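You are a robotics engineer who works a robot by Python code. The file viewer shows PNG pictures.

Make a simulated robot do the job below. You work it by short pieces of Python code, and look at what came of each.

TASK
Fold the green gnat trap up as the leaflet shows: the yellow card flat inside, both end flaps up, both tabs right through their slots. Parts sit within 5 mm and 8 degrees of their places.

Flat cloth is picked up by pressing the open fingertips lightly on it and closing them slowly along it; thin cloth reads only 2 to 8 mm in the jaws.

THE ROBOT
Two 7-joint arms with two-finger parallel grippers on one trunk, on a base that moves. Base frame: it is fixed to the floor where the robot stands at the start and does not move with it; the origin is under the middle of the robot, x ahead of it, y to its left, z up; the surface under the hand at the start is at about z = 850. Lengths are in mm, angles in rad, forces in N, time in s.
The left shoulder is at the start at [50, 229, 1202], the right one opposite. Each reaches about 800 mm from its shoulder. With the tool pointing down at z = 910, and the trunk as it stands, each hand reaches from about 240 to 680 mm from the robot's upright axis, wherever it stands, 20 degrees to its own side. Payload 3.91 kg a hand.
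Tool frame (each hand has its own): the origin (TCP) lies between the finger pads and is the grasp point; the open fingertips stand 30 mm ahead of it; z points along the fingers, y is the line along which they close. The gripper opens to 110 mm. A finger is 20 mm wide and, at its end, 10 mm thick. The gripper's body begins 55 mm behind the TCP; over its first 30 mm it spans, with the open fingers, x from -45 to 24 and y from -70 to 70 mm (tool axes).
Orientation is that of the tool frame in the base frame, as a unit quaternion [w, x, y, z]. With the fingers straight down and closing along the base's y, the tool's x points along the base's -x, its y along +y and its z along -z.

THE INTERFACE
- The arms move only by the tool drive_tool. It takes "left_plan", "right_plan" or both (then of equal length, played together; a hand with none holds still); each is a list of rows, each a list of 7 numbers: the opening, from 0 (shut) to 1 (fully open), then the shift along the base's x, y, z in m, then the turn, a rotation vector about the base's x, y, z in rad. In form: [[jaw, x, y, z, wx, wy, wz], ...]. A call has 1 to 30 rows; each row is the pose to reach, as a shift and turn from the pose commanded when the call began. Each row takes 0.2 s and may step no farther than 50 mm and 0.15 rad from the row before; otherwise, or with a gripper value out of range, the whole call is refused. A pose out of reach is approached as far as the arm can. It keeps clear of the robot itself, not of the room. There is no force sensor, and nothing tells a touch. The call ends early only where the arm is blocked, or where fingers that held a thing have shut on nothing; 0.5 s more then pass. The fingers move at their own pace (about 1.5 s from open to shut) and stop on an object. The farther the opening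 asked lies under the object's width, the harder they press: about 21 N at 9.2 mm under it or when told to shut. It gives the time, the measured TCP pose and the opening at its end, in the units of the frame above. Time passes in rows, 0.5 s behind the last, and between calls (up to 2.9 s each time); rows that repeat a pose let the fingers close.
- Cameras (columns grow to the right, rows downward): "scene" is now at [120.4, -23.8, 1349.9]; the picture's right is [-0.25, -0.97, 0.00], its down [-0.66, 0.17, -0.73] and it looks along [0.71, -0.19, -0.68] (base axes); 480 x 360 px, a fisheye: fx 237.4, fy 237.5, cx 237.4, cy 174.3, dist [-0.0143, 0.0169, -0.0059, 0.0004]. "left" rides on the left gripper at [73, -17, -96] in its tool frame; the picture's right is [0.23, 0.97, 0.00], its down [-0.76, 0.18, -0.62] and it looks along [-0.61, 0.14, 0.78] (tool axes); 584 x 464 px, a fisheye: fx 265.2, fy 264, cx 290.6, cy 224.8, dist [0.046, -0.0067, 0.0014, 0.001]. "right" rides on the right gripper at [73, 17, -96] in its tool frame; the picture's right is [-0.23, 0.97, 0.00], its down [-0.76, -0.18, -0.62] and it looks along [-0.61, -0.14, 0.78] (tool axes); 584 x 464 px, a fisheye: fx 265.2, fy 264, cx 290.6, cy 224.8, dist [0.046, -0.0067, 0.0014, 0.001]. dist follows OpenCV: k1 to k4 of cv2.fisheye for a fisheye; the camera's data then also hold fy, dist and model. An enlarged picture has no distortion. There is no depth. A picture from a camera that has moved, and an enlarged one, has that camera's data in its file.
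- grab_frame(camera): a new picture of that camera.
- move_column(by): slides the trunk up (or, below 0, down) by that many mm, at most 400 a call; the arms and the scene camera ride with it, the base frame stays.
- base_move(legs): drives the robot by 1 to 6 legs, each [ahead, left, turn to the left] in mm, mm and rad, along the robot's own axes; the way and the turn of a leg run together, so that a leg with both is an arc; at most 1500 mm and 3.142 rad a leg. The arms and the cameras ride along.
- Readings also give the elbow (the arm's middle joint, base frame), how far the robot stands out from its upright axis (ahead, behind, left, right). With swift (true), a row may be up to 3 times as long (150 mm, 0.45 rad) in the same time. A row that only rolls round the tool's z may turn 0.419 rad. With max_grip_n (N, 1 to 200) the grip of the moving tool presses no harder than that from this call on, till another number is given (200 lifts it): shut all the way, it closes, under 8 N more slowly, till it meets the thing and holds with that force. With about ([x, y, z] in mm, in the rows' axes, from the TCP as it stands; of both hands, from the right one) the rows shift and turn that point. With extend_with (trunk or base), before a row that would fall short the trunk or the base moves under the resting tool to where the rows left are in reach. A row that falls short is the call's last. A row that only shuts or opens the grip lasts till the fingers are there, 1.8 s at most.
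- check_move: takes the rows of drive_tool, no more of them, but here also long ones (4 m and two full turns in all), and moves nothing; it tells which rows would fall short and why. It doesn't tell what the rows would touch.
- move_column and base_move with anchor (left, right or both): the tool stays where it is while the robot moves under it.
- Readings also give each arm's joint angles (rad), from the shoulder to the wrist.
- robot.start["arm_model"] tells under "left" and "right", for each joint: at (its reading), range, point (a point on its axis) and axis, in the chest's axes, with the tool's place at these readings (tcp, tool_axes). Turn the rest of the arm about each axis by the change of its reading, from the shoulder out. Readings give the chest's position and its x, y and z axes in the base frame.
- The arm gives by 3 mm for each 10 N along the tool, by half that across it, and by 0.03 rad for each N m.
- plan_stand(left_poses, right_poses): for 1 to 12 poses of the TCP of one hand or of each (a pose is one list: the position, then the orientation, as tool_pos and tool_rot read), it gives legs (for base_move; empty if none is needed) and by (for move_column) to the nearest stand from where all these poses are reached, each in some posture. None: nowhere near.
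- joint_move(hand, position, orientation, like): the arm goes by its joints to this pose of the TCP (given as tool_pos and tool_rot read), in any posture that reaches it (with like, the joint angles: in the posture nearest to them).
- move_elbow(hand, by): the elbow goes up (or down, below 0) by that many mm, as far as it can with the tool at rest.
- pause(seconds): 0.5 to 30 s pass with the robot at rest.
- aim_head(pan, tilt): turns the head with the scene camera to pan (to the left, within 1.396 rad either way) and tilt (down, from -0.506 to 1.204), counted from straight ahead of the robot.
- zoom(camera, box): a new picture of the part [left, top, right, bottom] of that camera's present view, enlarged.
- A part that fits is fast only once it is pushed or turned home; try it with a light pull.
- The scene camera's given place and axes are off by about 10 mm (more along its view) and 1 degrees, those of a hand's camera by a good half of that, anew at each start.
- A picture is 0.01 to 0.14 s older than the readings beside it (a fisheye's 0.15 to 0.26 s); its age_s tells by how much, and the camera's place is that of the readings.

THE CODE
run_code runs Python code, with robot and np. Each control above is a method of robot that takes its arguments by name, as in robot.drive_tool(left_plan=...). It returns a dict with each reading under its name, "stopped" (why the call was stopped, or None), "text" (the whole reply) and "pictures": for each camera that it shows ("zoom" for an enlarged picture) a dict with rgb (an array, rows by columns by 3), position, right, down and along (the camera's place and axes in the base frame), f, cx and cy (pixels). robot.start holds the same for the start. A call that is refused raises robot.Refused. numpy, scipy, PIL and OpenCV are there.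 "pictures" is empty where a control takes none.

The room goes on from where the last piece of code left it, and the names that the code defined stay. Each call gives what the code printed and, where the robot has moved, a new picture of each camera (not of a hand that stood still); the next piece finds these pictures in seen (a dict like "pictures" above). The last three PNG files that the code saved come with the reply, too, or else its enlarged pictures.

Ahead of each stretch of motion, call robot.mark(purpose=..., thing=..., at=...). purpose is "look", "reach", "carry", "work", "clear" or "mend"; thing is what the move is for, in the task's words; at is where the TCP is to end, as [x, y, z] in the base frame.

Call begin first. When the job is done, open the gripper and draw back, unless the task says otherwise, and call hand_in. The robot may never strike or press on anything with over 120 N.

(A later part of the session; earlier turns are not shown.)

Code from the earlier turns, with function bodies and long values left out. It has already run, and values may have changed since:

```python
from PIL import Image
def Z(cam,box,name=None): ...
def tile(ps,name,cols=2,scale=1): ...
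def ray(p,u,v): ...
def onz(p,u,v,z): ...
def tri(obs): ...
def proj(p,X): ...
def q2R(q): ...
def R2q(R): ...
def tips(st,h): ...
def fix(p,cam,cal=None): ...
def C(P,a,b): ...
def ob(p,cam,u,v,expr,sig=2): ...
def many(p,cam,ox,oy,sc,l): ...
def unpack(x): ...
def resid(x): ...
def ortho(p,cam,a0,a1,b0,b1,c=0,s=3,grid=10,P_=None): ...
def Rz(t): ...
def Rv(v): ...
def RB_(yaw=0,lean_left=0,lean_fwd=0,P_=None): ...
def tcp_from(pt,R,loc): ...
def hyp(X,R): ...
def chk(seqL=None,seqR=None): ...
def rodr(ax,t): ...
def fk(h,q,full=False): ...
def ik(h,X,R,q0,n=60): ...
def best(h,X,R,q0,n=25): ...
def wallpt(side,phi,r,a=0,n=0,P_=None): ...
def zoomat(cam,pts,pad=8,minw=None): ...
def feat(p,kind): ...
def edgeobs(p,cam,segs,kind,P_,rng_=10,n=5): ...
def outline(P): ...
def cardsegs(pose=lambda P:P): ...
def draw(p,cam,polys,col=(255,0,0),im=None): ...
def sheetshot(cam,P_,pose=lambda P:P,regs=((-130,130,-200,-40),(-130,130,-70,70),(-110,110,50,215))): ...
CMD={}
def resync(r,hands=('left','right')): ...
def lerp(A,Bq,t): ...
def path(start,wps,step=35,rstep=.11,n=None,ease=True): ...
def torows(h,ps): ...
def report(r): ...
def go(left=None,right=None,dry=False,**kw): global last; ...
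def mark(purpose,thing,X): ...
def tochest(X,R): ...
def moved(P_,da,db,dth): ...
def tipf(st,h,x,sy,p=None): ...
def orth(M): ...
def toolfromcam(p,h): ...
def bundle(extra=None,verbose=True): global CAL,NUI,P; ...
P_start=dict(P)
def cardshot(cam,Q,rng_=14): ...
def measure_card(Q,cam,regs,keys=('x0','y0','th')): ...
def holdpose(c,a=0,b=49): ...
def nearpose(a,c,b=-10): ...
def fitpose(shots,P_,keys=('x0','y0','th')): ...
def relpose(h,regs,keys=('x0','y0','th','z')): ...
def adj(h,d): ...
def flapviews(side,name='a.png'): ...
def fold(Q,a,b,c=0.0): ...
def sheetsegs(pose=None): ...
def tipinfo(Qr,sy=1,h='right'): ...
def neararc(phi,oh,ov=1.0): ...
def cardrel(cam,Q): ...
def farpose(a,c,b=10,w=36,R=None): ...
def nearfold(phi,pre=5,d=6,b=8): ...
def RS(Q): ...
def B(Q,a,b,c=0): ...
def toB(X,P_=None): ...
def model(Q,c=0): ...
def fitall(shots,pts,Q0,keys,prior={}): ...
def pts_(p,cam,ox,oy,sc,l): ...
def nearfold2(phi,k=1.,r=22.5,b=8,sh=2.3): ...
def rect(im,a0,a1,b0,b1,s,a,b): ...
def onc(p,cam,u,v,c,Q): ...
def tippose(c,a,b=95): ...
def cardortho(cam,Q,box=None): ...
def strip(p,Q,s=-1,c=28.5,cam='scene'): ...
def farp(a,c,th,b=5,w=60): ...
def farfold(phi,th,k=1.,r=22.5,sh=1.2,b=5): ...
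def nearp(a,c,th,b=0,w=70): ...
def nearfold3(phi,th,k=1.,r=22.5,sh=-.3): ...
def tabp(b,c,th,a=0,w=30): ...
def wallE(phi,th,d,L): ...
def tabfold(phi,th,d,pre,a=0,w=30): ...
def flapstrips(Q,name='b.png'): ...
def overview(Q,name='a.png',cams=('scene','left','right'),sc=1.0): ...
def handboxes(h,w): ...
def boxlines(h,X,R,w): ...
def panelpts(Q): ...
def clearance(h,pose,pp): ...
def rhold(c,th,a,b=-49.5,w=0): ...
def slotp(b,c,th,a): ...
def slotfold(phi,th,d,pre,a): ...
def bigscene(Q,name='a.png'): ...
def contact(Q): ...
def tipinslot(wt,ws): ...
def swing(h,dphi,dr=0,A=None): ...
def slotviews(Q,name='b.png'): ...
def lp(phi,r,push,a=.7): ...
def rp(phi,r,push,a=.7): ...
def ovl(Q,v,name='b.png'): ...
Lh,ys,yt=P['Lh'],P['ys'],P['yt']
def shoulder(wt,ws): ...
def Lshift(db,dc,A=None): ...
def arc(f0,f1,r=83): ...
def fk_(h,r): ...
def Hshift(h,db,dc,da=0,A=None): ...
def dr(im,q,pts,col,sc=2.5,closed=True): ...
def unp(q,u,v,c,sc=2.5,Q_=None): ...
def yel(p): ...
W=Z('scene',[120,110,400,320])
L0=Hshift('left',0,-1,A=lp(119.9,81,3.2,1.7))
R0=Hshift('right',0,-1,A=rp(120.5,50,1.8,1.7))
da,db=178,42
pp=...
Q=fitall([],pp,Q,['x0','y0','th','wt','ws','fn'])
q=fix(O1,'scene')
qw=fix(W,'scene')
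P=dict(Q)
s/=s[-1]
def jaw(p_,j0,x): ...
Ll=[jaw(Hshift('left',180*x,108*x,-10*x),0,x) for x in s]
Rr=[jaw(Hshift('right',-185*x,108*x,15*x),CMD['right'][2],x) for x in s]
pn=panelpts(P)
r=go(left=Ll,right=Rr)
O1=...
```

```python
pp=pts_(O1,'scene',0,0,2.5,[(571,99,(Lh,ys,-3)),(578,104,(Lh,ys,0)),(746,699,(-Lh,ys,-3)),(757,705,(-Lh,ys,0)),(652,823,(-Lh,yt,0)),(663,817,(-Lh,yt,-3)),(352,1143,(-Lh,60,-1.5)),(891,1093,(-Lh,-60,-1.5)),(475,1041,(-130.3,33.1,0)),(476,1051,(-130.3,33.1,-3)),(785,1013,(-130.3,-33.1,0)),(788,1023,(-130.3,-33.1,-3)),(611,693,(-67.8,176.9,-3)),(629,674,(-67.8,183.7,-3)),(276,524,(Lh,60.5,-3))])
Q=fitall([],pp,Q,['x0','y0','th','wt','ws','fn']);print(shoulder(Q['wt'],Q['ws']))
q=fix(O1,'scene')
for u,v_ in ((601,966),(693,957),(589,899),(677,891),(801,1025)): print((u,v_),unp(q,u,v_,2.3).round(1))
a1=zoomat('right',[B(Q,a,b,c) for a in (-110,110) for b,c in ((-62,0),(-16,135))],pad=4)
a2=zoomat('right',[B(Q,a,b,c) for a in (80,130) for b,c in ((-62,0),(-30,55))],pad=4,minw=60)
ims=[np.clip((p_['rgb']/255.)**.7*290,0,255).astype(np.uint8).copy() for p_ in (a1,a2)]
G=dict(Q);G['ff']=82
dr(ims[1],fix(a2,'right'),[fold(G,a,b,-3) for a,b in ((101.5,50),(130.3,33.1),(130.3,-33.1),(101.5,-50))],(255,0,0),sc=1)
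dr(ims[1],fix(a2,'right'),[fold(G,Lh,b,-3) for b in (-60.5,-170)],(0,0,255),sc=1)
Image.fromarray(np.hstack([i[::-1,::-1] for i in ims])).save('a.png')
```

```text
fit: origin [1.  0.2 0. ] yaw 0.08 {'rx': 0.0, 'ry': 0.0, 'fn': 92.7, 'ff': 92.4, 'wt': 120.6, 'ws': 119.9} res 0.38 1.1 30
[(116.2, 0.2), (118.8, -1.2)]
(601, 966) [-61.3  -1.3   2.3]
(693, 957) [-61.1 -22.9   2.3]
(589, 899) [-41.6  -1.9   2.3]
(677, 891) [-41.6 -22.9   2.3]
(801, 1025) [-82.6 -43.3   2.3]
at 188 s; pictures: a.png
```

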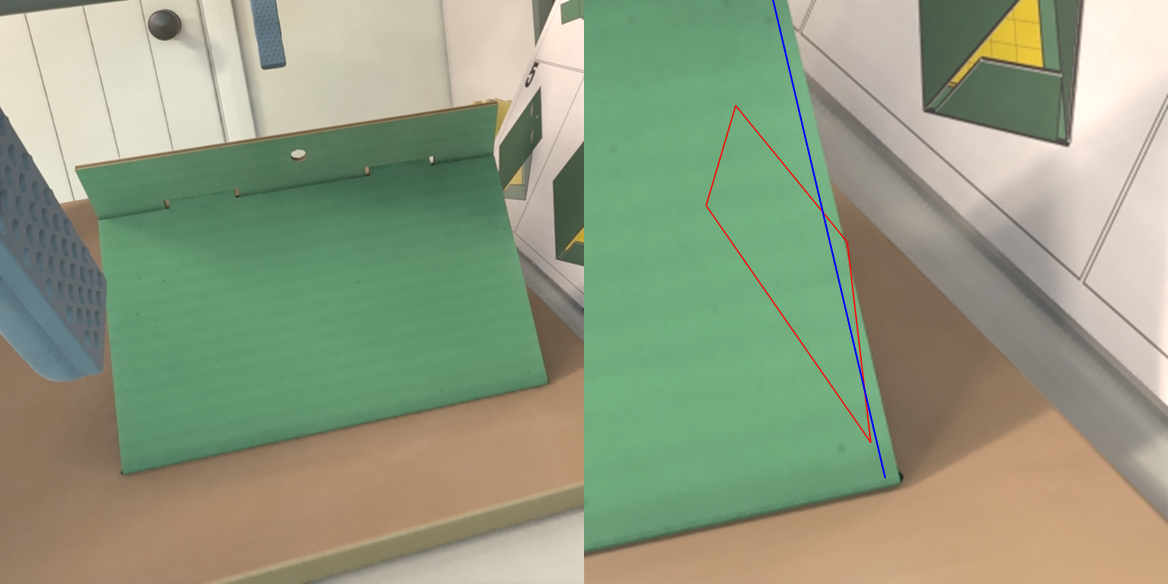

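Request:
hand_in()

```text
Handed in.
```

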